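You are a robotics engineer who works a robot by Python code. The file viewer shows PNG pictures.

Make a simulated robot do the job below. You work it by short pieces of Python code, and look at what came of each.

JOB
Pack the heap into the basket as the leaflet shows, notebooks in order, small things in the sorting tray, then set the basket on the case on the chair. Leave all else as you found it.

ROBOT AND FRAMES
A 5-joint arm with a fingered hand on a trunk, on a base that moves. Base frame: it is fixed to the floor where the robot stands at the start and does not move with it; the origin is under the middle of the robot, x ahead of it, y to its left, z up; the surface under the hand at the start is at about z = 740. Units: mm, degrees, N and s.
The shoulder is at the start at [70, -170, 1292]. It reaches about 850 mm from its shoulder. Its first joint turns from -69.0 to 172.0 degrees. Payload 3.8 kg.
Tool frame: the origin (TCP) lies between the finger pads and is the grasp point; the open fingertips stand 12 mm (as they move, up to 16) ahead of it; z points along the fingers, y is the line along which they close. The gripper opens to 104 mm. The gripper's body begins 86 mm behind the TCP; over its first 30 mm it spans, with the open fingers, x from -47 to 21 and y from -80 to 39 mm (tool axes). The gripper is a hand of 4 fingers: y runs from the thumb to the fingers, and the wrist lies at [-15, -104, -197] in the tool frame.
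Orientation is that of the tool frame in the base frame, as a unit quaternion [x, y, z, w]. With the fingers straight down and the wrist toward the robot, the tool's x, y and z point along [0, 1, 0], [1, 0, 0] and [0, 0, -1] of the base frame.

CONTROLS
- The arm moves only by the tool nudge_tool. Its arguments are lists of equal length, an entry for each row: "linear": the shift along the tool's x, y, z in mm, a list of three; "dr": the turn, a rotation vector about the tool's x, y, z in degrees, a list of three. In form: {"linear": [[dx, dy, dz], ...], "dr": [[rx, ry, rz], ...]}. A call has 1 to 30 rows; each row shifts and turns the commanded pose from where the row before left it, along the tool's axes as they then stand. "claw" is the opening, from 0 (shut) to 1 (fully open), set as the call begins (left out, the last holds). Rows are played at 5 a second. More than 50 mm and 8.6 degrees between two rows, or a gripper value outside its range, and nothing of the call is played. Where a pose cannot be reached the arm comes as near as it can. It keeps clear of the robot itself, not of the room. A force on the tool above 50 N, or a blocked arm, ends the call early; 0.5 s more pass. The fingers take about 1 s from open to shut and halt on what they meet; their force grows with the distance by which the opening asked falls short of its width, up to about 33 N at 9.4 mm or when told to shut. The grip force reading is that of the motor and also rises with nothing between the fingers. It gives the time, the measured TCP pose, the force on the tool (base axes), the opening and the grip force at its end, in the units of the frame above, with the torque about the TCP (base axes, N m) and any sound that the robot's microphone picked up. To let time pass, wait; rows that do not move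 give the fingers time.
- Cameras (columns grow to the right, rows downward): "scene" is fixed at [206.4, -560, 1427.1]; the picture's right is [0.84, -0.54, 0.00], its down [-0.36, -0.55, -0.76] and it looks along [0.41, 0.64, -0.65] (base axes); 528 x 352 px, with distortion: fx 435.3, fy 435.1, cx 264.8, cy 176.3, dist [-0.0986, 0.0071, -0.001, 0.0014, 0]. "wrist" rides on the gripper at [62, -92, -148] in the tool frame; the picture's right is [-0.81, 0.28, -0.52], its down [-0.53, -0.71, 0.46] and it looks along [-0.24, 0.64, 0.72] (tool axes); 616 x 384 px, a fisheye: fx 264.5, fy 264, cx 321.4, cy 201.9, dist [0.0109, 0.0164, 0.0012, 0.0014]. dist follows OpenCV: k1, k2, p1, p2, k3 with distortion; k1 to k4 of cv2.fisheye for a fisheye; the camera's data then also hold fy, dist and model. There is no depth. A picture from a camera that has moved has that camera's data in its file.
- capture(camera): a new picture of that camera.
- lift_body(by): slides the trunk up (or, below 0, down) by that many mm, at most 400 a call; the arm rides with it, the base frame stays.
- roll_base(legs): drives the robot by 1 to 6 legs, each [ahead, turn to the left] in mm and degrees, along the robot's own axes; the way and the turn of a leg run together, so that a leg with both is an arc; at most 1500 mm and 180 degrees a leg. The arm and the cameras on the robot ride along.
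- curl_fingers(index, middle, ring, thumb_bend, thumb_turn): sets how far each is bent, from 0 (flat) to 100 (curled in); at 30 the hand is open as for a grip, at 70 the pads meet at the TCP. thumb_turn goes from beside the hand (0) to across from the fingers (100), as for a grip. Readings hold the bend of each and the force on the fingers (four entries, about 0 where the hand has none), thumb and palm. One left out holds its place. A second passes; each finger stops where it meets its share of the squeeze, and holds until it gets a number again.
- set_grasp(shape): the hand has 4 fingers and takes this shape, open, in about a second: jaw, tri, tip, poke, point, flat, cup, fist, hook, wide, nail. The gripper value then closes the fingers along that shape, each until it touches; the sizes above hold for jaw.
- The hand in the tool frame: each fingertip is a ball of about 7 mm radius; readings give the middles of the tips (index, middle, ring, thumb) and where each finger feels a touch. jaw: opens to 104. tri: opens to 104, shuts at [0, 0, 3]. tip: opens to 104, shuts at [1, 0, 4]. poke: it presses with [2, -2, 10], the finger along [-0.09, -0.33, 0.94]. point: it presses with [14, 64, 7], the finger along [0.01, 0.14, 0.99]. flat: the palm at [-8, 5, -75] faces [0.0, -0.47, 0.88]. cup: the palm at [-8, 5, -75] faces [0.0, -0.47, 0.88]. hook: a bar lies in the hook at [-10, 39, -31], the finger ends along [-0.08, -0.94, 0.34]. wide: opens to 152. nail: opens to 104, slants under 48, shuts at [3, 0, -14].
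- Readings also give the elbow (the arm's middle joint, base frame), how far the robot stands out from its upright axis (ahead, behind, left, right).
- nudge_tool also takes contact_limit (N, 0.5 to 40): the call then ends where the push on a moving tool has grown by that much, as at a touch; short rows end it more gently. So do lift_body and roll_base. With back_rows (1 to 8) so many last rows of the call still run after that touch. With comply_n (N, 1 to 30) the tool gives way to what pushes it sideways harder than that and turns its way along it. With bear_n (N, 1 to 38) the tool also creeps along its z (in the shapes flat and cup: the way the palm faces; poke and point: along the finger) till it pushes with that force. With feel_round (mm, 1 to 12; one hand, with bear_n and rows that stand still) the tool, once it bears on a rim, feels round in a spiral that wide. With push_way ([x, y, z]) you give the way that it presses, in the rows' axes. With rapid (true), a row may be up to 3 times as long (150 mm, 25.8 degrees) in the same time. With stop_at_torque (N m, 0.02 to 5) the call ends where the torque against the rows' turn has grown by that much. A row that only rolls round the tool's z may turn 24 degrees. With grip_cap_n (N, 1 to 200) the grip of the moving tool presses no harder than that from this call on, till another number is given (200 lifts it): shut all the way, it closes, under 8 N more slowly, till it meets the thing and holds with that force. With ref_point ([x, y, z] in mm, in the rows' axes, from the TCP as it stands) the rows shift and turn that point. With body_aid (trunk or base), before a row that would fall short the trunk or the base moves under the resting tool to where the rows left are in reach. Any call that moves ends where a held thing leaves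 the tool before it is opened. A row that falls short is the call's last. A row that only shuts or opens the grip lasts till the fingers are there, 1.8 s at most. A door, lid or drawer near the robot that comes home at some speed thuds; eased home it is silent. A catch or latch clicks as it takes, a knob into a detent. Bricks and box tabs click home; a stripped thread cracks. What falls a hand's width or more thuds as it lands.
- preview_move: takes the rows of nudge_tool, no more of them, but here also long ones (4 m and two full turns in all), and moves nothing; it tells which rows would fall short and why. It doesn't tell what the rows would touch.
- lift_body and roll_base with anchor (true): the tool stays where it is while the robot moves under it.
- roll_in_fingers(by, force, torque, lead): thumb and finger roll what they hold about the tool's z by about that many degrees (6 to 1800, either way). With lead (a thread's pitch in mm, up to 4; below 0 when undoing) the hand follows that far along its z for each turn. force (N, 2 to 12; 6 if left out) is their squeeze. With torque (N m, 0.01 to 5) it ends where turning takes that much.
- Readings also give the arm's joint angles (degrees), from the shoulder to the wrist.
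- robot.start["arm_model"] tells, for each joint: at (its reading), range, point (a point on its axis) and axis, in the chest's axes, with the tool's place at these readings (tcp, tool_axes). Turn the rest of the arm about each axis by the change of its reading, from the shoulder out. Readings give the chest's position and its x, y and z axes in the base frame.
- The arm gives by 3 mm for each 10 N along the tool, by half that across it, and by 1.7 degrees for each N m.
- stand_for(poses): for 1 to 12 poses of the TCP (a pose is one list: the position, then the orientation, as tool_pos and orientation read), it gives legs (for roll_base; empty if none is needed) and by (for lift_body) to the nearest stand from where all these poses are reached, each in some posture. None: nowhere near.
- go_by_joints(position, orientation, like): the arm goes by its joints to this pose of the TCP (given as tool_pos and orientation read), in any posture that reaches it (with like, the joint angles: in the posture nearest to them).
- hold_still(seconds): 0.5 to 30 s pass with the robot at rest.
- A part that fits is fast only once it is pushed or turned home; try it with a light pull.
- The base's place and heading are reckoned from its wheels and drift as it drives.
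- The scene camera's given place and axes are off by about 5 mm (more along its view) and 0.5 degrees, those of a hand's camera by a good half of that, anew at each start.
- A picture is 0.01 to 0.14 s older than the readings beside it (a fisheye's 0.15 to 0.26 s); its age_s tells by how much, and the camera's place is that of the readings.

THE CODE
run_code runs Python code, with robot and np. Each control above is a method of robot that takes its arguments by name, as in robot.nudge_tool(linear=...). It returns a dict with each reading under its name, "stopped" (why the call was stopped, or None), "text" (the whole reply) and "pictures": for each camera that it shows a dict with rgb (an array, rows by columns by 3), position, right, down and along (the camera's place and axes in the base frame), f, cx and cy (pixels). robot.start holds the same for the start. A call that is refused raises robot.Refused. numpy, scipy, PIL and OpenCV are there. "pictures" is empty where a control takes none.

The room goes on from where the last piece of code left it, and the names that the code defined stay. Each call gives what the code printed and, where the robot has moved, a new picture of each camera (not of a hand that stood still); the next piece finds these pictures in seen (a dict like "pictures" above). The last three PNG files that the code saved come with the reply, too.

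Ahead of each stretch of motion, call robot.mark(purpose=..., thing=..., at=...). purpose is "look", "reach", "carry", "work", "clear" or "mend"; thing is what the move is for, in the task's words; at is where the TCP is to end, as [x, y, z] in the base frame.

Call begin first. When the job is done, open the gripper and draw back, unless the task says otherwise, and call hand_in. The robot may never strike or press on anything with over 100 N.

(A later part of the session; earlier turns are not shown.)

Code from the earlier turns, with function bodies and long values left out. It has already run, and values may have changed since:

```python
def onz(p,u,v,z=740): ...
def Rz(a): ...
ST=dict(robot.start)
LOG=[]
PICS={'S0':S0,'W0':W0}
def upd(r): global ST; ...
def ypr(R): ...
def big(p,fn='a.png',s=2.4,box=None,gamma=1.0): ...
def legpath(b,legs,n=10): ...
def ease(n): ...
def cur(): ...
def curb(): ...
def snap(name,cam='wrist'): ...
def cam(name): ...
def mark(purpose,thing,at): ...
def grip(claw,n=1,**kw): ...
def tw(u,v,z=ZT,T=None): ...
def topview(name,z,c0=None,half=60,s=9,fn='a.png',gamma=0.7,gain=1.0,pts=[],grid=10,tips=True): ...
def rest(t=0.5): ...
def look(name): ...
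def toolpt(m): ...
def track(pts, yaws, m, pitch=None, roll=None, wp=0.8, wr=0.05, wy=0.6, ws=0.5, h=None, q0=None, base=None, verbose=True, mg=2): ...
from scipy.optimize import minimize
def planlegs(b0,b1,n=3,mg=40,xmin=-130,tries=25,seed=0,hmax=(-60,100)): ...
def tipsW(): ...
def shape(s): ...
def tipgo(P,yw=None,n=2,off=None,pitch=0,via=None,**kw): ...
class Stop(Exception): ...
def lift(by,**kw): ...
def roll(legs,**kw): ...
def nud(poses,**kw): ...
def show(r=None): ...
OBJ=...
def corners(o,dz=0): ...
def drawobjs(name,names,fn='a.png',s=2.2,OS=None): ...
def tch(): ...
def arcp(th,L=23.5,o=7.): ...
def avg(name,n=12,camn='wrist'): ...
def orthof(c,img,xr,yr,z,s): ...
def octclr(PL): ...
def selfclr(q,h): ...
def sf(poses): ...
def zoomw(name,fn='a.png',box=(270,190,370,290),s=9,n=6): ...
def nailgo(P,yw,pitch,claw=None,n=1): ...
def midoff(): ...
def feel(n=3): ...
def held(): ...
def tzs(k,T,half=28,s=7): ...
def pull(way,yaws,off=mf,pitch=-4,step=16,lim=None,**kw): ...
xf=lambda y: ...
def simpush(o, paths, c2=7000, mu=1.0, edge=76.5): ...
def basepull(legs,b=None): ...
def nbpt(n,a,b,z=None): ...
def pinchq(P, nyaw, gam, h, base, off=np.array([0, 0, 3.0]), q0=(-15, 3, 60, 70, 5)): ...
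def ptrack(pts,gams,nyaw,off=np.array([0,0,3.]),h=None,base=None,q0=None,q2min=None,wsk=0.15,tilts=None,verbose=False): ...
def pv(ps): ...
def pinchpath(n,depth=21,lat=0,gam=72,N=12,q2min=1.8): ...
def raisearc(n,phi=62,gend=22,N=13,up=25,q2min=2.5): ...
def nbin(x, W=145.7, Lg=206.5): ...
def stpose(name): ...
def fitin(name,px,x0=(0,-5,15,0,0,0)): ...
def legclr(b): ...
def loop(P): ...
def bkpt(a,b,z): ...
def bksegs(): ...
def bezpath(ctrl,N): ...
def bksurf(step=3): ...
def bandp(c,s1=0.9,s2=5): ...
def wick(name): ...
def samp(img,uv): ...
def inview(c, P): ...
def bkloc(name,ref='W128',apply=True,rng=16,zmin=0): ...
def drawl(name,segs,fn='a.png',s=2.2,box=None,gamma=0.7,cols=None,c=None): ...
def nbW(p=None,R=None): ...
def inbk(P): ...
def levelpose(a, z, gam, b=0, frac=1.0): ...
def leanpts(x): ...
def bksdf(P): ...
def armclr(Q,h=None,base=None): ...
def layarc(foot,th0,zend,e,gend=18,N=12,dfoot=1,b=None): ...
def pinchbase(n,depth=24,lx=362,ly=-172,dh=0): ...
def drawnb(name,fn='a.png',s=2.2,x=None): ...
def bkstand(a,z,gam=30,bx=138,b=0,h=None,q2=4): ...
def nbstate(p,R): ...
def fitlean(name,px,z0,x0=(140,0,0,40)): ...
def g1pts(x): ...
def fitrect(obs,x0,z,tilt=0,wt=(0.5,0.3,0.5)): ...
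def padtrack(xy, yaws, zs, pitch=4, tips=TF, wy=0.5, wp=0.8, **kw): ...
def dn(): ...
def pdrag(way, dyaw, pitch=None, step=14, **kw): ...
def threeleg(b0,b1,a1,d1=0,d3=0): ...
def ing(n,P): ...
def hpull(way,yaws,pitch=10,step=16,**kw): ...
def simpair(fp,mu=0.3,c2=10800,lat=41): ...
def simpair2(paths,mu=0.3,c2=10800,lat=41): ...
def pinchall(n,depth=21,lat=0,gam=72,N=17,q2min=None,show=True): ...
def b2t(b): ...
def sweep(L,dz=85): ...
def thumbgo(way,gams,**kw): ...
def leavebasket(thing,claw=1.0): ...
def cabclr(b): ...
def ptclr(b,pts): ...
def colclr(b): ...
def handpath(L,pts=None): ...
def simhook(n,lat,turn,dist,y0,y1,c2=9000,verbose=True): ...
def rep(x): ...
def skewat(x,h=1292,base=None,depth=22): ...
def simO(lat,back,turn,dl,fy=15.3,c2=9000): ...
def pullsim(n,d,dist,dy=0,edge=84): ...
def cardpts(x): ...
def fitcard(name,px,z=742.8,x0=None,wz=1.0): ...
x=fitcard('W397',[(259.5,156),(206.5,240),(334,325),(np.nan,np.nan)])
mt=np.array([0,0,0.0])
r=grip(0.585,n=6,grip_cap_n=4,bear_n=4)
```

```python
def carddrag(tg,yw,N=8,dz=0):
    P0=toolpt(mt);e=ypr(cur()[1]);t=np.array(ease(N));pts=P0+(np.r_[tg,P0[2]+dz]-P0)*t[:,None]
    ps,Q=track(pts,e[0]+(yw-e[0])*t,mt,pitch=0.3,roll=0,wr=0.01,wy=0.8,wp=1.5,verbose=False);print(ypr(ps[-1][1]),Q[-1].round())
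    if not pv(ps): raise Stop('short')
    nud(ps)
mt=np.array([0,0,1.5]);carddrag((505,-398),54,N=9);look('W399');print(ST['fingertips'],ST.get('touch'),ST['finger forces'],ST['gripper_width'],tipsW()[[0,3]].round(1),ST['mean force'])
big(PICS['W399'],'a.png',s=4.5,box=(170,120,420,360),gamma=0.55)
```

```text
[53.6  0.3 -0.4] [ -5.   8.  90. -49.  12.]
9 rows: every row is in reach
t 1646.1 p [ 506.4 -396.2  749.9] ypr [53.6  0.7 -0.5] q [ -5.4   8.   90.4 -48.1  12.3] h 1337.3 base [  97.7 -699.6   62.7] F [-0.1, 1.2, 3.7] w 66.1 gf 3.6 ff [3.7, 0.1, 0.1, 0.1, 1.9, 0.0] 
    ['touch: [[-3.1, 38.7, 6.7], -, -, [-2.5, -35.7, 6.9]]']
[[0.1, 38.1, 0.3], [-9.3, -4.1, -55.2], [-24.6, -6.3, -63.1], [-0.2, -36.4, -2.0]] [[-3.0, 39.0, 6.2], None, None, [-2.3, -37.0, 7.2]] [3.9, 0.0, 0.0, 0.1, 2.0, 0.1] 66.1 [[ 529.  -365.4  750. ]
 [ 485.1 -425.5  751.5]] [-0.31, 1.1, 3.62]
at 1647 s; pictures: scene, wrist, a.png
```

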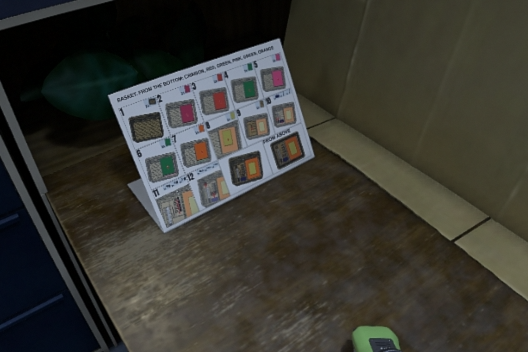

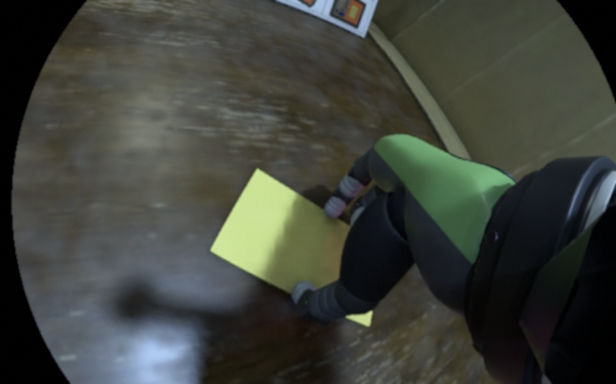

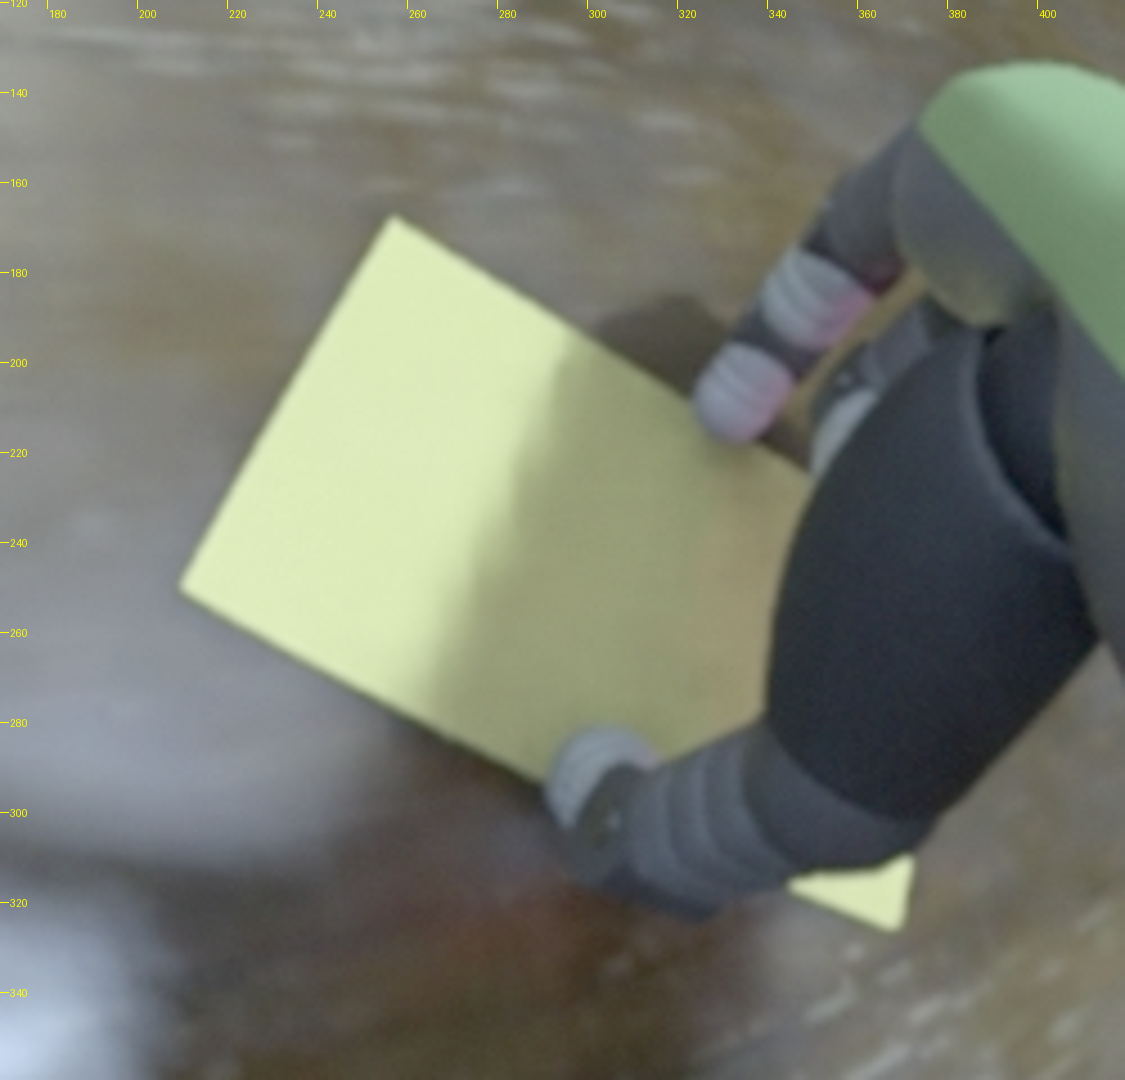

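```python
P0=toolpt(mt);e=ypr(cur()[1]);dz=np.array([1,2,3,4.5,6,8,10,12.5,15,18])
ps,Q=track(P0+np.outer(dz,[0,0,1.]),np.full(len(dz),e[0]),mt,pitch=e[1],roll=e[2],wr=0.01,wy=0.8,wp=1.5,verbose=False)
mark('carry','yellow card',[904,-868,820])
try: nud(ps)
except Stop as ex: print(ex)
rest(1.0);snap('W400');print(ST['fingertips'],LOG[-1].get('touch'),ST['finger forces'],ST['gripper_width'],tipsW()[[0,3]].round(1),ST['mean force'])
big(PICS['W400'],'a.png',s=4.5,box=(170,120,420,360),gamma=0.55)
```

```text
t 1648.3 p [ 505.4 -398.1  753.7] ypr [53.1  0.3 -0.4] q [ -5.5   8.2  91.5 -49.6  12.8] h 1336.2 base [  99.6 -698.4   62.7] F [0.0, -0.3, -0.5] w 65.0 gf 4.0 ff [0.0, 0.0, 0.0, 0.0, 0.1, 0.1] STOP stopped in row 7: the held thing left the tool; the commanded pose is now the measured one
    ['stopped in row 7: the held thing left the tool; the commanded pose is now the measured one']
stopped in row 7: the held thing left the tool; the commanded pose is now the measured one
[[-0.4, 38.0, -4.2], [-8.9, -3.0, -47.0], [-25.4, -7.0, -55.1], [0.4, -39.1, -4.6]] None [0.0, 0.0, 0.1, 0.1, 0.0, 0.0] 60.9 [[ 528.4 -367.7  758.2]
 [ 481.5 -428.9  758.2]] [-0.22, -0.09, 0.06]
at 1649 s; pictures: scene, wrist, a.png
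```

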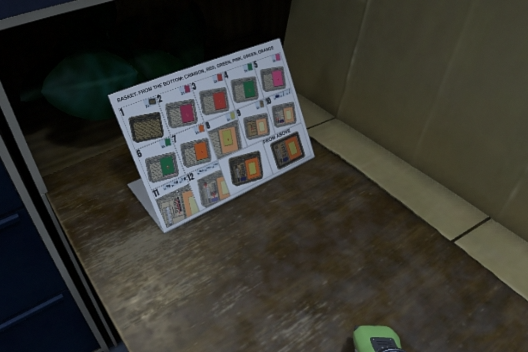

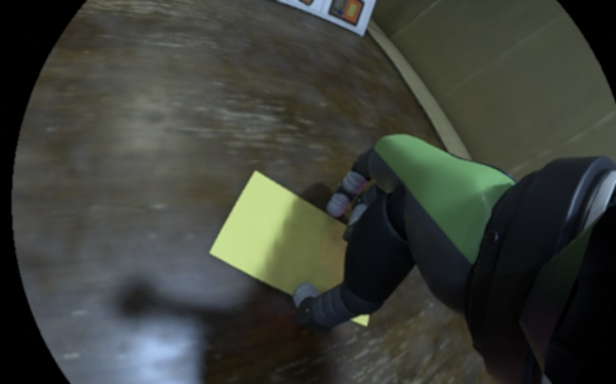

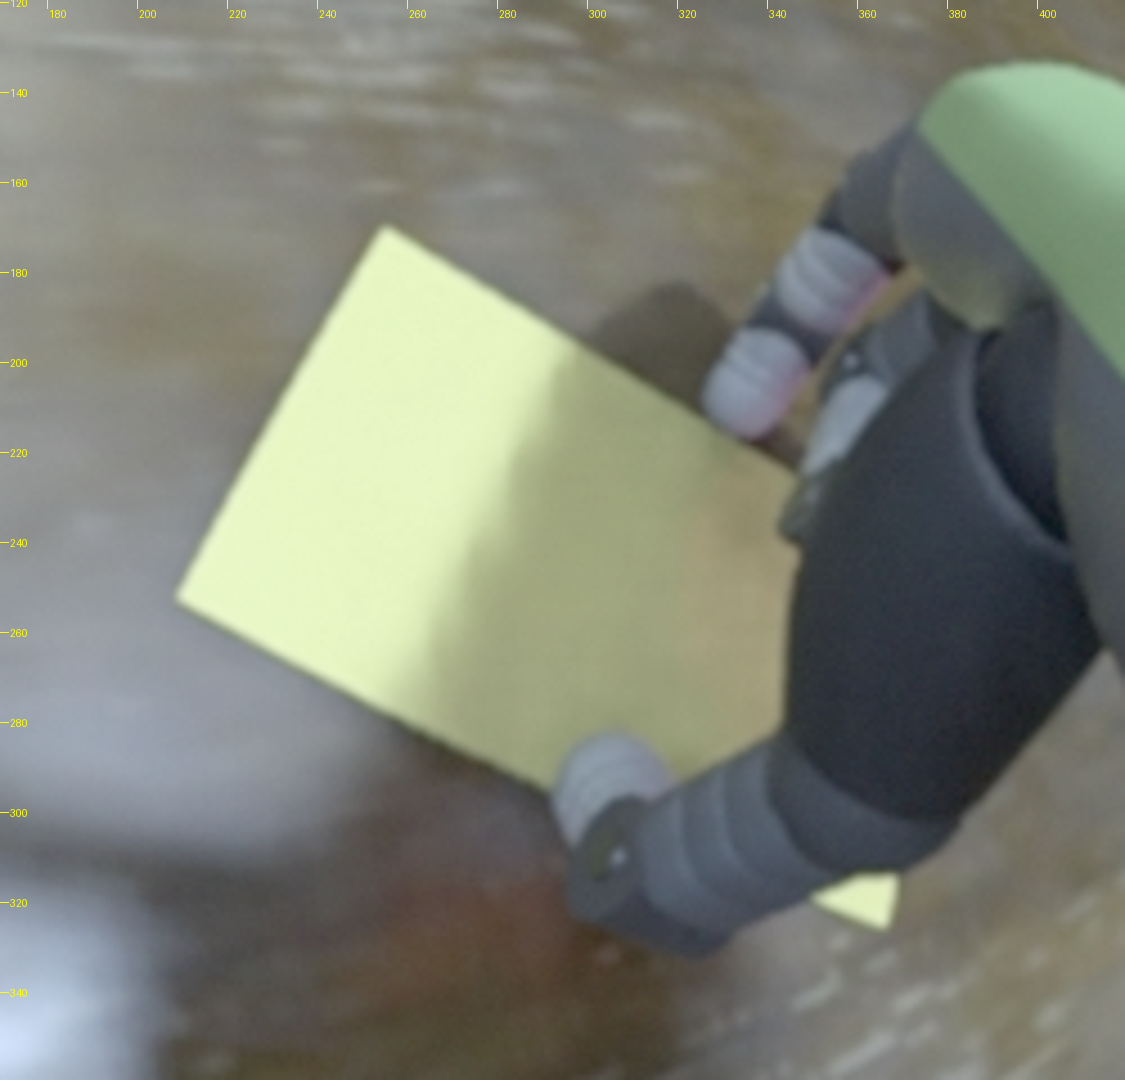

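```python
OBJ['card'][:3]=[506,-396,-36];x=fitcard('W400',[(255,169.5),(208.5,252.5),(366.5,326),(np.nan,np.nan)],z=743.8)
mark('mend','yellow card',np.r_[x[:2],750]);mt=np.array([0,0,0.0])
grip(0.655,n=3);tipgo(np.r_[x[:2],751.3],yw=x[2]+90,n=2,off=mt,pitch=0.1)
r=upd(robot.nudge_tool(linear=[[0,0,0]]*5,dr=[[0,0,0]]*5,bear_n=2.5));show(r);print(ST['fingertips'][0],ST['fingertips'][3],tipsW()[[0,3]].round(1),[ing('card',t).round(1) for t in tipsW()[[0,3]]])
def st_(): print('   ',ST['fingertips'][0],ST['fingertips'][3],LOG[-1].get('touch'),ST['finger forces'],ST['gripper_width'],tipsW()[[0,3]][:,2].round(1),ST['mean force'])
r=grip(0.5,n=6,grip_cap_n=3,bear_n=2.5);st_()
r=upd(robot.nudge_tool(linear=[[0,0,0]]*8,dr=[[0,0,0]]*8,bear_n=1));show(r);st_();snap('W401');big(PICS['W401'],'a.png',s=4.5,box=(170,120,420,360),gamma=0.55)
```

```text
card [ 505.6 -396.8  -33.9  744.6] [ 0.3  0.2  0.2  0.3 -0.9 -0.4  0.8]
t 1650.3 p [ 505.3 -398.   753.8] ypr [53.1  0.3 -0.4] q [ -5.5   8.2  91.5 -49.6  12.8] h 1336.2 base [  99.6 -698.4   62.7] F [-0.6, -1.0, 0.3] w 67.4 gf 0.1 ff [0.0, 0.1, 0.1, 0.1, 0.0, 0.1] 
    ['mean force: [0.19, -0.01, 0.05]']
t 1651.1 p [ 506.8 -397.7  750.7] ypr [56.1 -0.3 -2.4] q [ -4.9   7.7  90.7 -49.6   9.1] h 1336.2 base [  99.6 -698.5   62.7] F [0.0, -0.2, -0.1] w 68.9 gf 0.1 ff [0.0, 0.0, 0.0, 0.0, 0.0, 0.0] 
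t 1652.3 p [ 505.  -396.7  749.9] ypr [56.1 -0.2 -2.4] q [ -4.9   7.7  90.2 -49.1   9. ] h 1336.2 base [  99.3 -698.6   62.7] F [0.8, -1.0, 2.7] w 68.9 gf 0.1 ff [1.7, 0.0, 0.0, 0.1, 0.5, 0.0] 
    ['mean force: [0.12, -0.07, 1.15]', 'touch: [[1.0, 38.6, 6.4], -, -, [-0.3, -37.9, 5.5]]']
[0.0, 40.8, 0.8] [0.0, -41.3, 0.8] [[ 527.8 -362.8  749. ]
 [ 482.1 -431.   749.2]] [array([-0.5, 40.6]), array([ -0.4, -41.5])]
t 1654.0 p [ 506.9 -398.   749.6] ypr [56.  -0.2 -2.2] q [ -5.    7.8  90.4 -49.2   9.1] h 1336.2 base [  99.6 -698.4   62.7] F [0.6, -0.2, 0.2] w 59.1 gf 0.0 ff [0.1, 0.0, 0.0, 0.0, 0.0, 0.1] 
    ['mean force: [-0.01, 0.1, 1.65]']
    [-0.7, 32.7, -10.0] [-0.4, -37.4, -3.2] None [0.1, 0.0, 0.0, 0.0, 0.0, 0.1] 59.1 [759.5 753. ] [-0.01, 0.1, 1.65]
t 1655.8 p [ 507.3 -398.6  745.5] ypr [56.  -0.2 -2.2] q [ -4.9   7.8  89.6 -48.5   9.1] h 1336.2 base [  99.6 -698.4   62.7] F [-0.5, -1.2, 0.0] w 52.2 gf 0.1 ff [0.0, 0.0, 0.0, 0.0, 0.1, 0.1] 
    ['mean force: [-0.08, -0.04, -0.19]']
    [0.1, 32.5, -11.3] [-0.3, -34.2, -12.1] None [0.0, 0.0, 0.0, 0.0, 0.1, 0.1] 52.2 [756.7 757.7] [-0.08, -0.04, -0.19]
at 1656 s; pictures: scene, wrist, a.png
```

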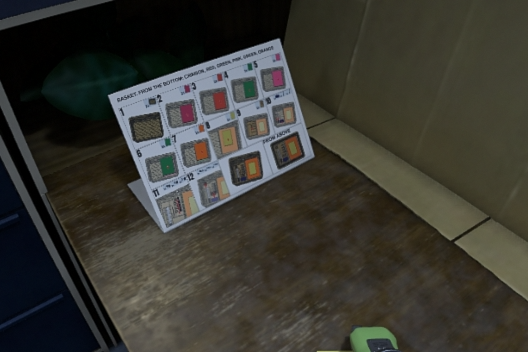

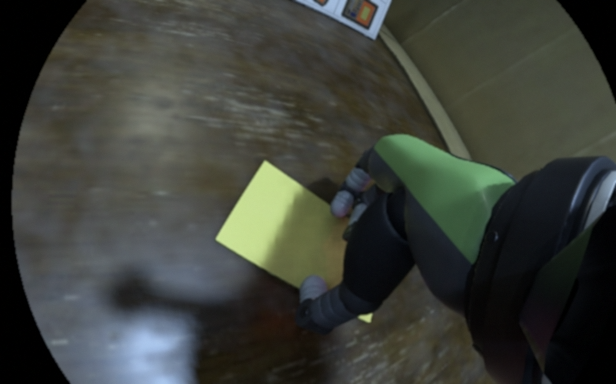

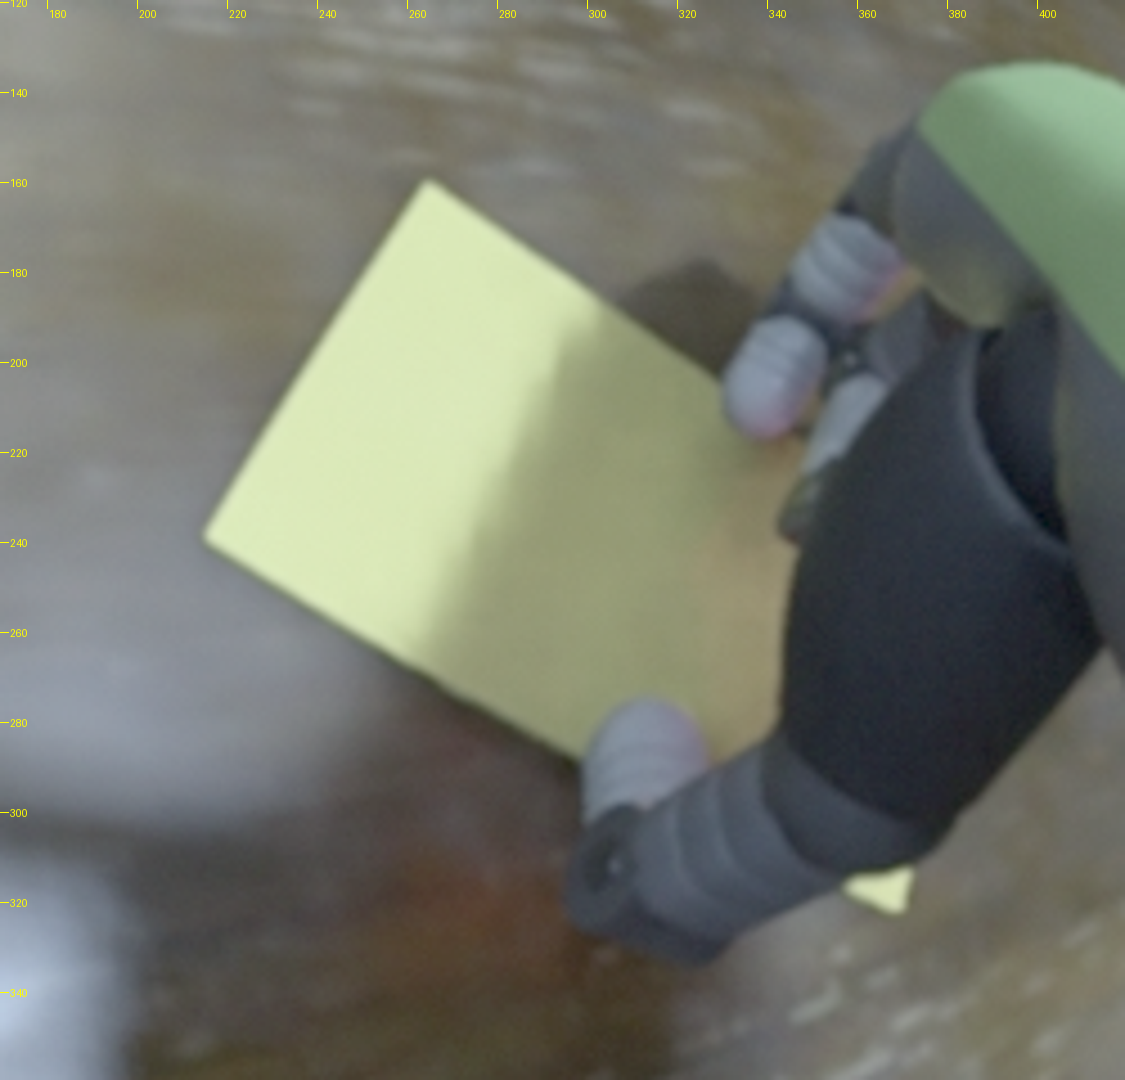

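```python
x=fitcard('W401',[(265,159),(214.5,239.5),(369,322.5),(np.nan,np.nan)],z=743.8)
mark('work','yellow card',[475,-455,750])
tipgo(np.r_[x[:2],751.5],yw=x[2]+90,n=1,off=mt,pitch=0.1);grip(0.655,n=2)
r=upd(robot.nudge_tool(linear=[[0,0,0]]*6,dr=[[0,0,0]]*6,bear_n=3.5));show(r);print(ST['fingertips'][0],ST['fingertips'][3],tipsW()[[0,3]].round(1),[ing('card',t).round(1) for t in tipsW()[[0,3]]])
r=grip(0.585,n=6,grip_cap_n=4,bear_n=4);st_()
if min(ST['finger forces'][0],ST['finger forces'][4])>1 and ST['gripper_width']>62:
    mt=np.array([0,0,1.5]);carddrag((472,-452),27,N=9);look('W402');st_();big(PICS['W402'],'a.png',s=4.5,box=(170,120,420,360),gamma=0.55)
```

```text
card [ 508.4 -393.   -33.2  743.8] [-0.2  0.3 -0.  -0.2  0.2  0.  -0. ]
t 1656.5 p [ 506.6 -392.9  752.7] ypr [57.1  0.3 -2.8] q [ -4.4   7.5  90.3 -49.    7.8] h 1336.2 base [  99.4 -698.4   62.7] F [-0.3, 1.0, -0.2] w 52.2 gf 0.0 ff [0.0, 0.0, 0.1, 0.0, 0.0, 0.0] 
t 1657.4 p [ 506.8 -392.9  752.7] ypr [57.1  0.3 -2.8] q [ -4.4   7.6  90.3 -49.    7.8] h 1336.2 base [  99.5 -698.4   62.7] F [0.1, 0.3, -0.4] w 67.1 gf 0.0 ff [0.0, 0.1, 0.0, 0.0, 0.1, 0.1] 
    ['mean force: [0.05, 0.15, -0.01]']
t 1659.1 p [ 508.3 -391.8  749.5] ypr [56.9  0.5 -2.9] q [ -4.2   7.5  89.3 -48.3   7.8] h 1336.2 base [  99.1 -698.7   62.7] F [-0.3, 0.5, 2.2] w 67.1 gf 0.0 ff [2.0, 0.0, 0.2, 0.0, 1.4, 0.0] 
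    ['mean force: [-0.02, -0.45, 2.12]', 'touch: [[0.7, 40.8, 6.6], -, -, [1.4, -40.7, 7.1]]']
[0.5, 41.2, 1.3] [-1.1, -41.0, -0.7] [[ 530.4 -357.   748.5]
 [ 486.8 -426.7  749.9]] [array([-1.2, 42.2]), array([  0.4, -40. ])]
t 1660.5 p [ 508.8 -392.1  750. ] ypr [57.   0.7 -2.8] q [ -4.3   7.5  89.4 -48.    7.8] h 1337.9 base [  99.4 -699.4   62.7] F [-0.2, -1.3, 5.4] w 66.2 gf 4.0 ff [3.7, 0.0, 0.0, 0.0, 4.1, 0.0] 
    ['mean force: [-0.06, -1.63, 4.77]', 'touch: [[0.0, 37.6, 6.5], -, -, [-2.9, -36.5, 6.5]]']
    [0.0, 38.0, 1.6] [0.6, -36.8, -1.1] [[0.0, 37.6, 6.5], None, None, [-2.9, -36.5, 6.5]] [3.7, 0.0, 0.0, 0.0, 4.1, 0.0] 66.2 [748.8 750.6] [-0.06, -1.63, 4.77]
[26.7  0.3 24.6] [-21.  11.  98. -34.  52.]
9 rows: every row is in reach
t 1662.7 p [ 472.  -453.1  749.4] ypr [26.6  0.2 24.7] q [-20.7  11.2  97.7 -34.1  52.4] h 1337.9 base [  99.5 -699.1   62.7] F [1.0, 2.3, 4.2] w 66.7 gf 4.2 ff [4.0, 0.1, 0.0, 0.1, 3.2, 0.0] 
    ['touch: [[-3.0, 39.1, 6.9], -, -, [-2.9, -36.0, 7.3]]']
    [1.0, 37.8, 1.6] [0.5, -36.5, -0.4] [[-2.6, 38.7, 7.5], None, None, [-3.1, -35.6, 6.7]] [4.1, 0.1, 0.0, 0.0, 3.3, 0.0] 66.7 [748.5 749.8] [1.29, 0.98, 5.14]
at 1663 s; pictures: scene, wrist, a.png
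```

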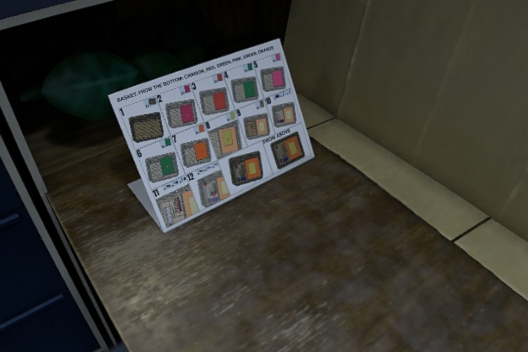

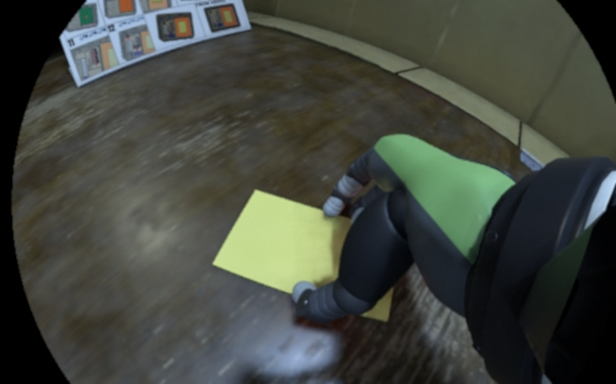

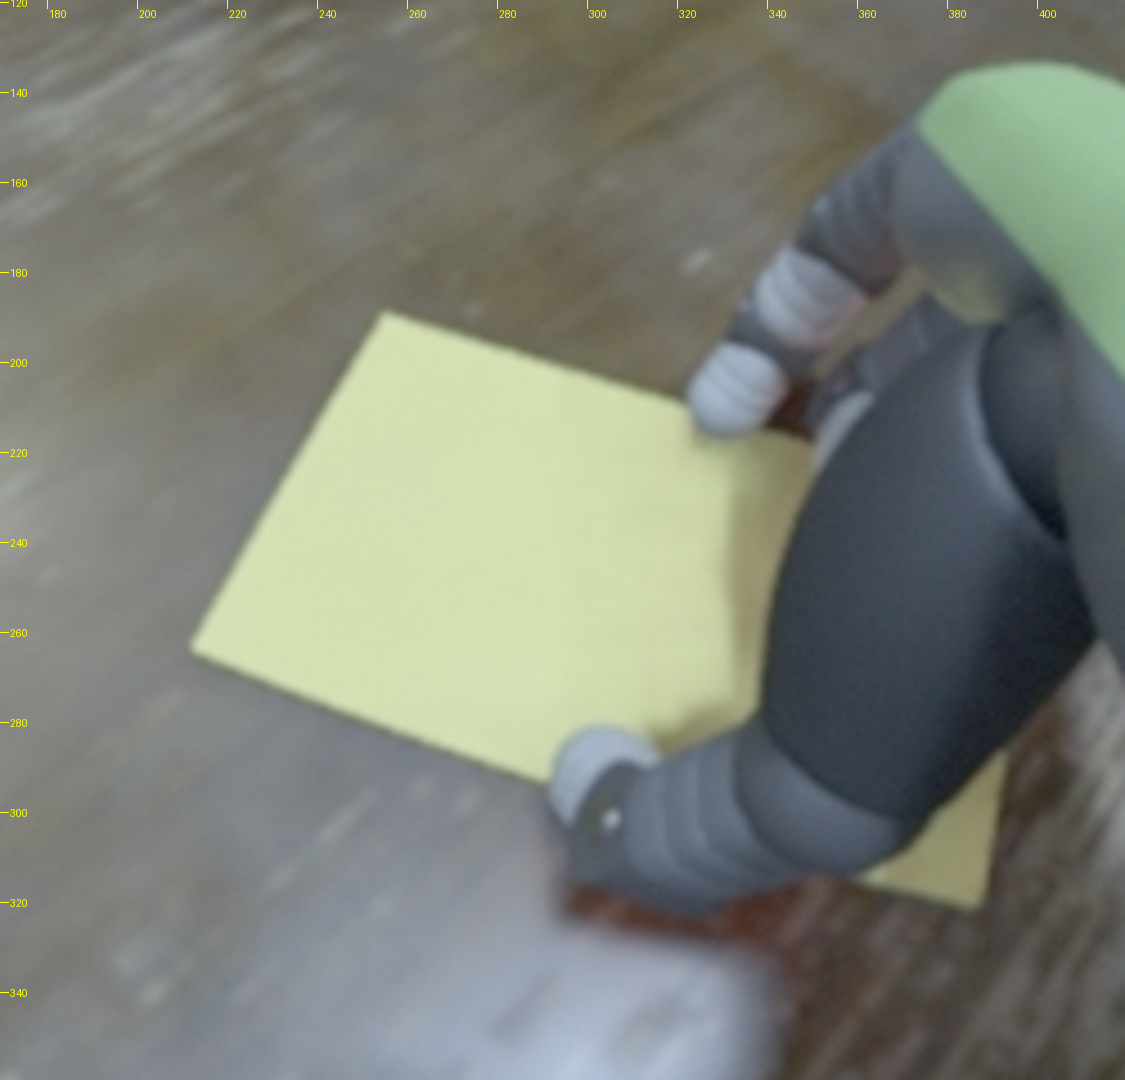

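```python
OBJ['card'][:3]=[472,-453,-60];x=fitcard('W402',[(254.5,188.5),(212,264),(387.5,322),(np.nan,np.nan)],z=743.5)
mark('clear','yellow card',[500,-380,845]);grip(0.72,n=2)
b=curb();P0=toolpt(mt);P1=np.r_[b[:2],0]+Rz(b[2])@[480,-190,850];way,s=bezpath([P0,P0+[0,0,50],P1],8);e=ypr(cur()[1])
ps,Q=track(way,e[0]+(b[2]-6-e[0])*s**1.3,mt,pitch=0,roll=e[2]*(1-s),wr=0.05,wy=0.5,wp=1.0)
if pv(ps): nud(ps,claw=1.0)
look('W403');drawobjs('W403',['card'])
for n in (2,3):
    try: L=planlegs(curb(),[-190,-527,22],n=n,mg=38,hmax=(-40,110),xmin=-240);handpath(L)
    except Exception as ex: print(n,ex)
```

```text
card [ 469.8 -449.   -62.7  744. ] [ 0.9  0.6 -0.5  0.2 -0.3 -0.5  0.5]
t 1665.1 p [ 472.5 -452.3  752.2] ypr [26.6  0.3 24.8] q [-20.8  11.3  98.1 -34.1  52.5] h 1337.8 base [  99.5 -699.2   62.7] F [-0.4, 0.9, 2.5] w 76.6 gf 0.1 ff [3.1, 0.0, 0.1, 0.1, 0.1, 0.0] 
    ['mean force: [0.61, -0.06, 3.49]', 'touch: [[-3.3, 43.7, 10.2], -, -, -]']
   0 q [-20.  11. 101. -40.  49.] ypr [28.6 -0.4 21.2] err 0.02
   3 q [-13.   9. 109. -58.  33.] ypr [39.   0.1 11.1] err 0.0
   6 q [ -3.   5. 108. -68.  12.] ypr [53.3  0.3  1.9] err 0.01
   7 q [ -1.   5. 107. -70.   6.] ypr [57.6 -0.4 -0.8] err 0.01
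8 rows: every row is in reach
t 1667.2 p [ 487.5 -358.8  846.9] ypr [57.4 -1.2 -0.7] q [ -0.2   4.6 105.9 -70.1   6.5] h 1337.0 base [  98.1 -698.9   62.7] F [1.0, 0.4, -0.4] w 95.3 gf 0.0 ff [0.0, 0.0, 0.0, 0.0, 0.0, 0.0] 
2 'NoneType' object has no attribute 'x'
legs [[192.6, -58.4], [-295.4, -32.9], [-162.6, 50.6]] cost 3.67 via [[252.0, -597.0, 4.0], [-33.0, -536.0, -29.0], [-190.0, -527.0, 22.0]] col 38
[  98. -699.   63.] clr 42 cab 754 [[518.0, -310.0, 843.0], [385.0, -400.0, 996.0]]
[ 137. -648.   43.] clr 58 cab 712 [[662.0, -421.0, 843.0], [507.0, -461.0, 996.0]]
[ 190. -613.   24.] clr 51 cab 651 [[760.0, -574.0, 843.0], [602.0, -560.0, 996.0]]
[ 252. -597.    4.] clr 38 cab 646 [[803.0, -751.0, 843.0], [657.0, -685.0, 996.0]]
[ 154. -595.   -7.] clr 109 cab 629 [[665.0, -851.0, 843.0], [535.0, -759.0, 996.0]]
[  58. -575.  -18.] clr 175 cab 604 [[511.0, -923.0, 843.0], [401.0, -807.0, 996.0]]
[ -33. -536.  -29.] clr 226 cab 574 [[346.0, -964.0, 843.0], [260.0, -830.0, 996.0]]
[ -84. -517.  -12.] clr 171 cab 533 [[403.0, -817.0, 843.0], [282.0, -714.0, 996.0]]
[-138. -514.    5.] clr 138 cab 532 [[415.0, -660.0, 843.0], [269.0, -596.0, 996.0]]
[-190. -527.   22.] clr 70 cab 536 [[381.0, -506.0, 843.0], [223.0, -487.0, 996.0]]
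at 1668 s; pictures: scene, wrist, a.png
```

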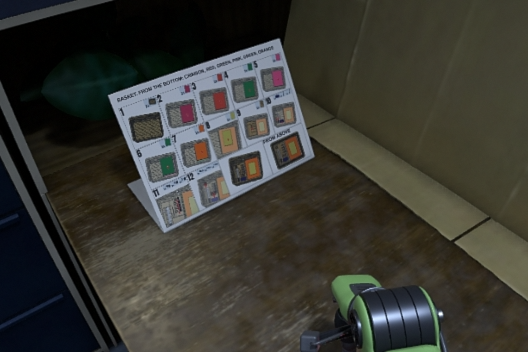

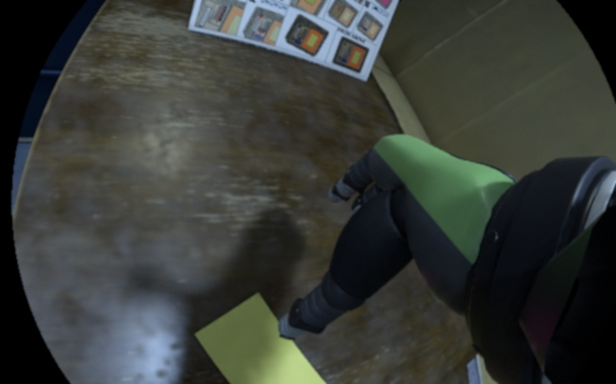

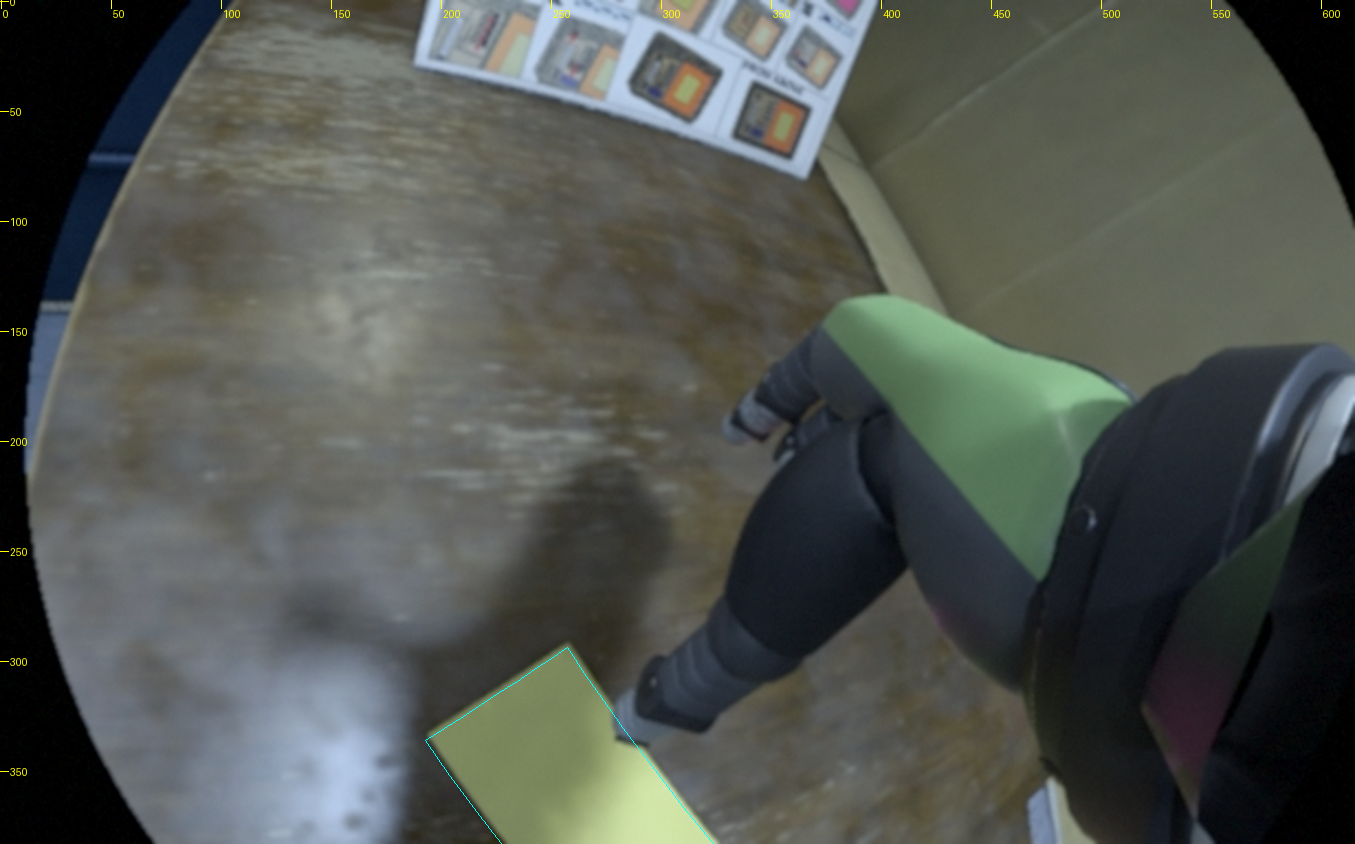

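```python
def planlegs2(b0,b1,extra,n=3,mg=40,xmin=-250,tries=30,seed=0,hmax=(-110,120),m=6):
    rng=np.random.default_rng(seed);res=[];b1=np.array(b1,float);m0=min(colclr(b0),mg);m1=min(colclr(b1),mg)
    def path(x): return legpath(b0,x.reshape(n,2)*[100,10],n=m)
    def eq(x): e=path(x)[-1]-b1;return np.array([e[0]/10,e[1]/10,e[2]/2])
    def iq(x):
        P=path(x);need=np.full(len(P),float(mg));need[:4]=np.linspace(m0-1,mg,4);need[-4:]=np.linspace(mg,m1-1,4)
        return np.r_[(np.array([colclr(b) for b in P])-need)/10,(P[:,0]-xmin)/10,(P[:,2]-hmax[0])/10,(hmax[1]-P[:,2])/10,np.array([extra(b) for b in P])/10]
    cost=lambda x:np.sqrt((x.reshape(n,2)[:,0]*100/300)**2+(x.reshape(n,2)[:,1]*10/50)**2+1e-3).sum()
    for t in range(tries):
        r=minimize(cost,rng.normal(size=2*n)*3,constraints=[dict(type='eq',fun=eq),dict(type='ineq',fun=iq)],method='SLSQP',options=dict(maxiter=60))
        if r.success: res.append(r)
    r=min(res,key=lambda r:r.fun);L=r.x.reshape(n,2)*[100,10];P=legpath(b0,L,n=12);print('legs',np.round(L,1).tolist(),'cost',round(r.fun,2),'via',np.round(P[12::12]).tolist(),'col',round(min(colclr(b) for b in P)),'extra',round(min(extra(b) for b in P)));return L
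Hl=(np.vstack([tipsW(),toolpt([-47,40,-90])])-np.r_[curb()[:2],0])@Rz(curb()[2])
def handclr(b):
    W=Hl@Rz(b[2]).T+np.r_[b[:2],0];return np.hypot(np.maximum(650-W[:,0],0),np.maximum(W[:,1]+725,0)).min()-np.minimum(np.maximum(W[:,0]-650,0),np.maximum(-725-W[:,1],0)).max()-50
L=planlegs2(curb(),[-190,-527,22],handclr,n=3,mg=38);handpath(L)
```

```text
Traceback (most recent call last):
  File "code766", line 16, in <module>
    L=planlegs2(curb(),[-190,-527,22],handclr,n=3,mg=38);handpath(L)
  File "code766", line 12, in planlegs2
    r=min(res,key=lambda r:r.fun);L=r.x.reshape(n,2)*[100,10];P=legpath(b0,L,n=12);print('legs',np.round(L,1).tolist(),'cost',round(r.fun,2),'via',np.round(P[12::12]).tolist(),'col',round(min(colclr(b) for b in P)),'extra',round(min(extra(b) for b in P)));return L
ValueError: min() iterable argument is empty
at 1668 s; pictures: none, as the robot has not moved
```

```python
L=planlegs2(curb(),[-190,-527,22],lambda b:handclr(b)+15,n=3,mg=30,tries=40);handpath(L)
```

```text
legs [[-78.8, 31.6], [614.9, -0.0], [-459.5, -72.3]] cost 4.84 via [[83.0, -775.0, 94.0], [37.0, -162.0, 94.0], [-190.0, -527.0, 22.0]] col 30 extra 284
[  98. -699.   63.] clr 42 cab 754 [[518.0, -310.0, 843.0], [385.0, -400.0, 996.0]]
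[  88. -723.   73.] clr 48 cab 774 [[430.0, -265.0, 843.0], [316.0, -376.0, 996.0]]
[  83. -749.   84.] clr 39 cab 806 [[335.0, -236.0, 843.0], [244.0, -366.0, 996.0]]
[  83. -775.   94.] clr 30 cab 848 [[237.0, -225.0, 843.0], [171.0, -370.0, 996.0]]
[  67. -571.   94.] clr 30 cab 642 [[221.0, -20.0, 843.0], [155.0, -165.0, 996.0]]
[  52. -366.   94.] clr 30 cab 437 [[206.0, 184.0, 843.0], [140.0, 39.0, 996.0]]
[  37. -162.   94.] clr 30 cab 231 [[191.0, 389.0, 843.0], [125.0, 243.0, 996.0]]
[  16. -313.   70.] clr 95 cab 358 [[382.0, 127.0, 843.0], [262.0, 22.0, 996.0]]
[ -64. -442.   46.] clr 211 cab 498 [[449.0, -189.0, 843.0], [297.0, -237.0, 996.0]]
[-190. -527.   22.] clr 70 cab 536 [[381.0, -506.0, 843.0], [223.0, -487.0, 996.0]]
at 1668 s; pictures: none, as the robot has not moved
```

```python
L1=[[-40,-60]];b1=legpath(curb(),L1)[-1];print(b1)
L2=planlegs2(b1,[-190,-527,22],lambda b:handclr(b)+25,n=2,mg=38,tries=12);L=np.vstack([L1,L2]);handpath(L);print(min(handclr(b)+50 for b in legpath(curb(),L,n=20)),min(colclr(b) for b in legpath(curb(),L,n=20)))
```

```text
[  66.1 -719.7    2.7]
legs [[-355.2, -78.9], [8.4, 98.2]] cost 3.94 via [[-197.0, -524.0, -76.0], [-190.0, -527.0, 22.0]] col 28 extra 13
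[  98. -699.   63.] clr 42 cab 754 [[518.0, -310.0, 843.0], [385.0, -400.0, 996.0]]
[  90. -710.   43.] clr 50 cab 769 [[617.0, -488.0, 843.0], [462.0, -526.0, 996.0]]
[  79. -717.   23.] clr 39 cab 746 [[650.0, -689.0, 843.0], [492.0, -672.0, 996.0]]
[  66. -720.    3.] clr 96 cab 752 [[612.0, -889.0, 843.0], [469.0, -819.0, 996.0]]
[ -49. -698.  -24.] clr 188 cab 727 [[366.0, -1092.0, 843.0], [268.0, -966.0, 996.0]]
[-143. -628.  -50.] clr 134 cab 669 [[54.0, -1165.0, 843.0], [23.0, -1008.0, 996.0]]
[-197. -524.  -76.] clr 38 cab 560 [[-257.0, -1092.0, 843.0], [-216.0, -938.0, 996.0]]
[-195. -526.  -43.] clr 78 cab 573 [[61.0, -1037.0, 843.0], [12.0, -885.0, 996.0]]
[-193. -527.  -11.] clr 68 cab 535 [[299.0, -819.0, 843.0], [176.0, -717.0, 996.0]]
[-190. -527.   22.] clr 70 cab 536 [[381.0, -506.0, 843.0], [223.0, -487.0, 996.0]]
-0.09546324377356541 24.78215994007992
at 1668 s; pictures: none, as the robot has not moved
```

```python
mark('reach','yellow card',[470,-450,762])
tipgo(toolpt(mt)+Rz(curb()[2])@[25,0,82],n=4,off=mt,pitch=0);print(tipsW().round())
L=[[192.6,-58.4],[-295.4,-32.9],[-162.6,50.6]]
if tipsW()[:,2].min()>915:
    roll(L);shape('tri');look('W404');print(curb());drawobjs('W404',['card'])
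```

```text
t 1670.2 p [ 497.7 -336.9  928.8] ypr [57.6  0.1 -1.1] q [  7.1   4.6 114.  -84.3   5.8] h 1337.0 base [  98.1 -699.    62.7] F [-1.4, -0.1, 0.3] w 95.3 gf 0.0 ff [0.0, 0.0, 0.1, 0.0, 0.1, 0.1] 
[[ 528. -288.  926.]
 [ 502. -345.  977.]
 [ 514. -355.  985.]
 [ 466. -387.  928.]]
t 1677.3 p [ 343.3 -515.3  928.6] ypr [17.3  0.1 -1.1] q [  7.1   4.7 114.  -84.3   5.9] h 1337.7 base [-194.4 -535.1   22.6] F [-0.5, -0.2, 0.3] w 95.3 gf 0.0 ff [0.1, 0.1, 0.0, 0.0, 0.0, 0.0] 
t 1678.3 p [ 343.1 -515.3  928.6] ypr [17.3  0.1 -1.1] q [  7.1   4.7 114.  -84.3   5.8] h 1337.7 base [-194.8 -534.8   22.6] F [0.1, 0.4, 0.3] w 95.0 gf 0.1 ff [0.0, 0.0, 0.1, 0.0, 0.0, 0.0] 
[-194.8 -534.8   22.6]
at 1679 s; pictures: scene, wrist, a.png
```

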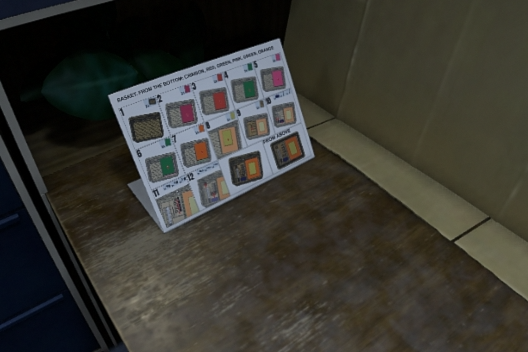

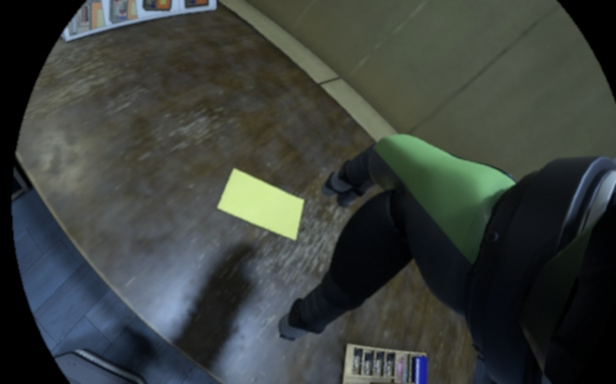

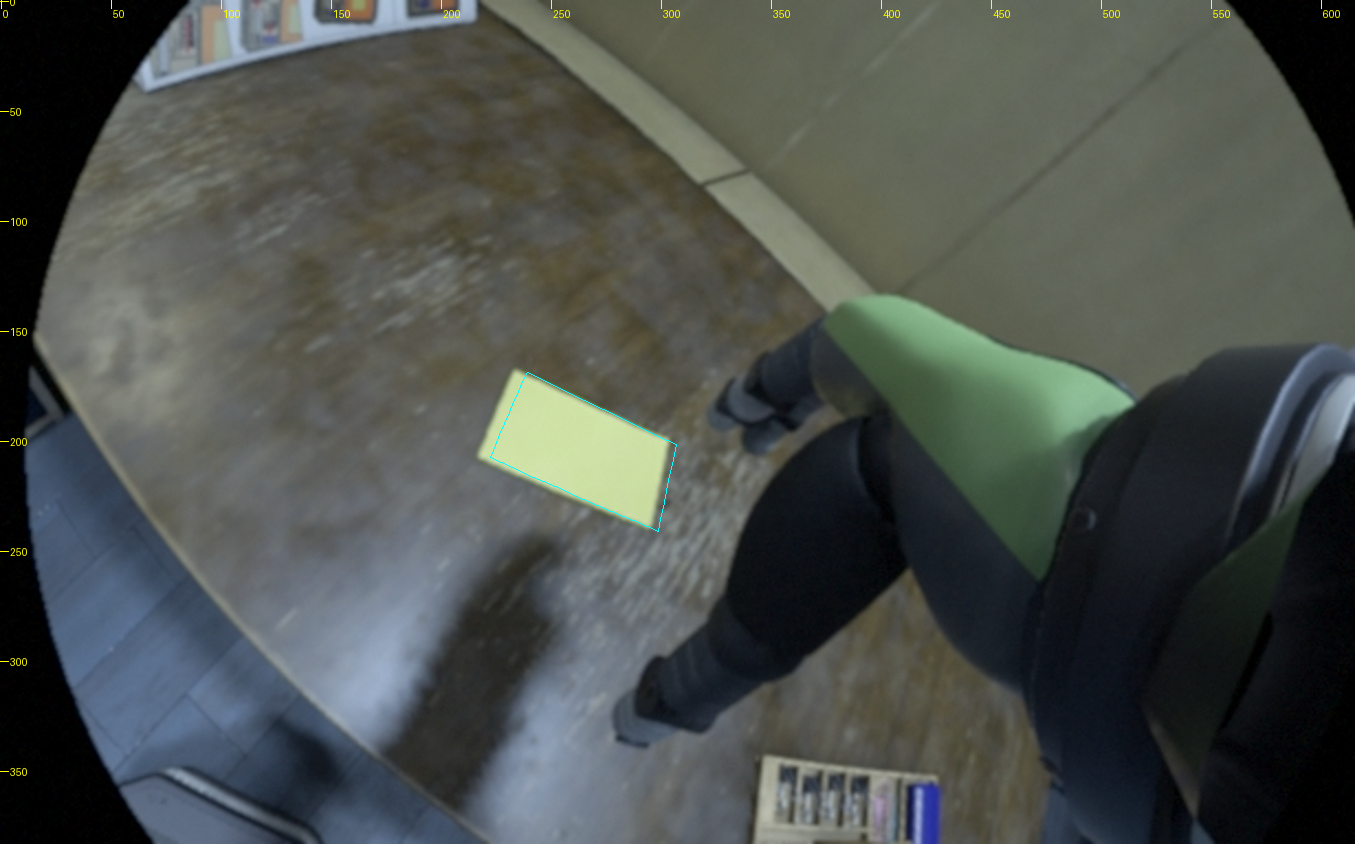

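```python
x=fitcard('W404',[(233.5,167.5),(217,207.5),(296.5,239.5),(304.5,200)],z=743.3);c=cam('W404')
Eg=np.array([onz(c,u,v,741) for u,v in ((16,153),(57,224),(110,289),(175,346),(221,383))]);print(Eg.round(1));print(onz(c,347,343,755),onz(c,426,352,755),tw(0,119,755),tw(192,119,755))
topview('W404',741,c0=[330,-470,0],half=200,s=2.5,fn='b.png',tips=False,grid=50)
b=curb();fw=Rz(x[2]+90)@[1.,0,0];H=np.r_[x[:2],0]+fw*52;print(Rz(-b[2])@(H-np.r_[b[:2],0]),ST['fingertips'])
```

```text
card [ 465.  -443.9  -61.3  743.8] [ 0.7  0.4  1.   0.1 -0.8  0.1 -1.3 -0.3  0.5]
[[ 199.2 -161.1  741. ]
 [ 208.  -295.2  741. ]
 [ 218.5 -402.5  741. ]
 [ 231.8 -501.4  741. ]
 [ 235.8 -570.8  741. ]]
[ 387.5 -677.1  755. ] [ 477.8 -845.4  755. ] [ 394.4 -672.4  755. ] [ 482.7 -842.8  755. ]
[ 695.8 -163.7    0. ] [[7.1, 57.5, 2.9], [-9.0, 59.1, 4.4], [-25.0, -6.6, -55.8], [0.1, -59.0, 0.8]]
at 1679 s; pictures: b.png
```

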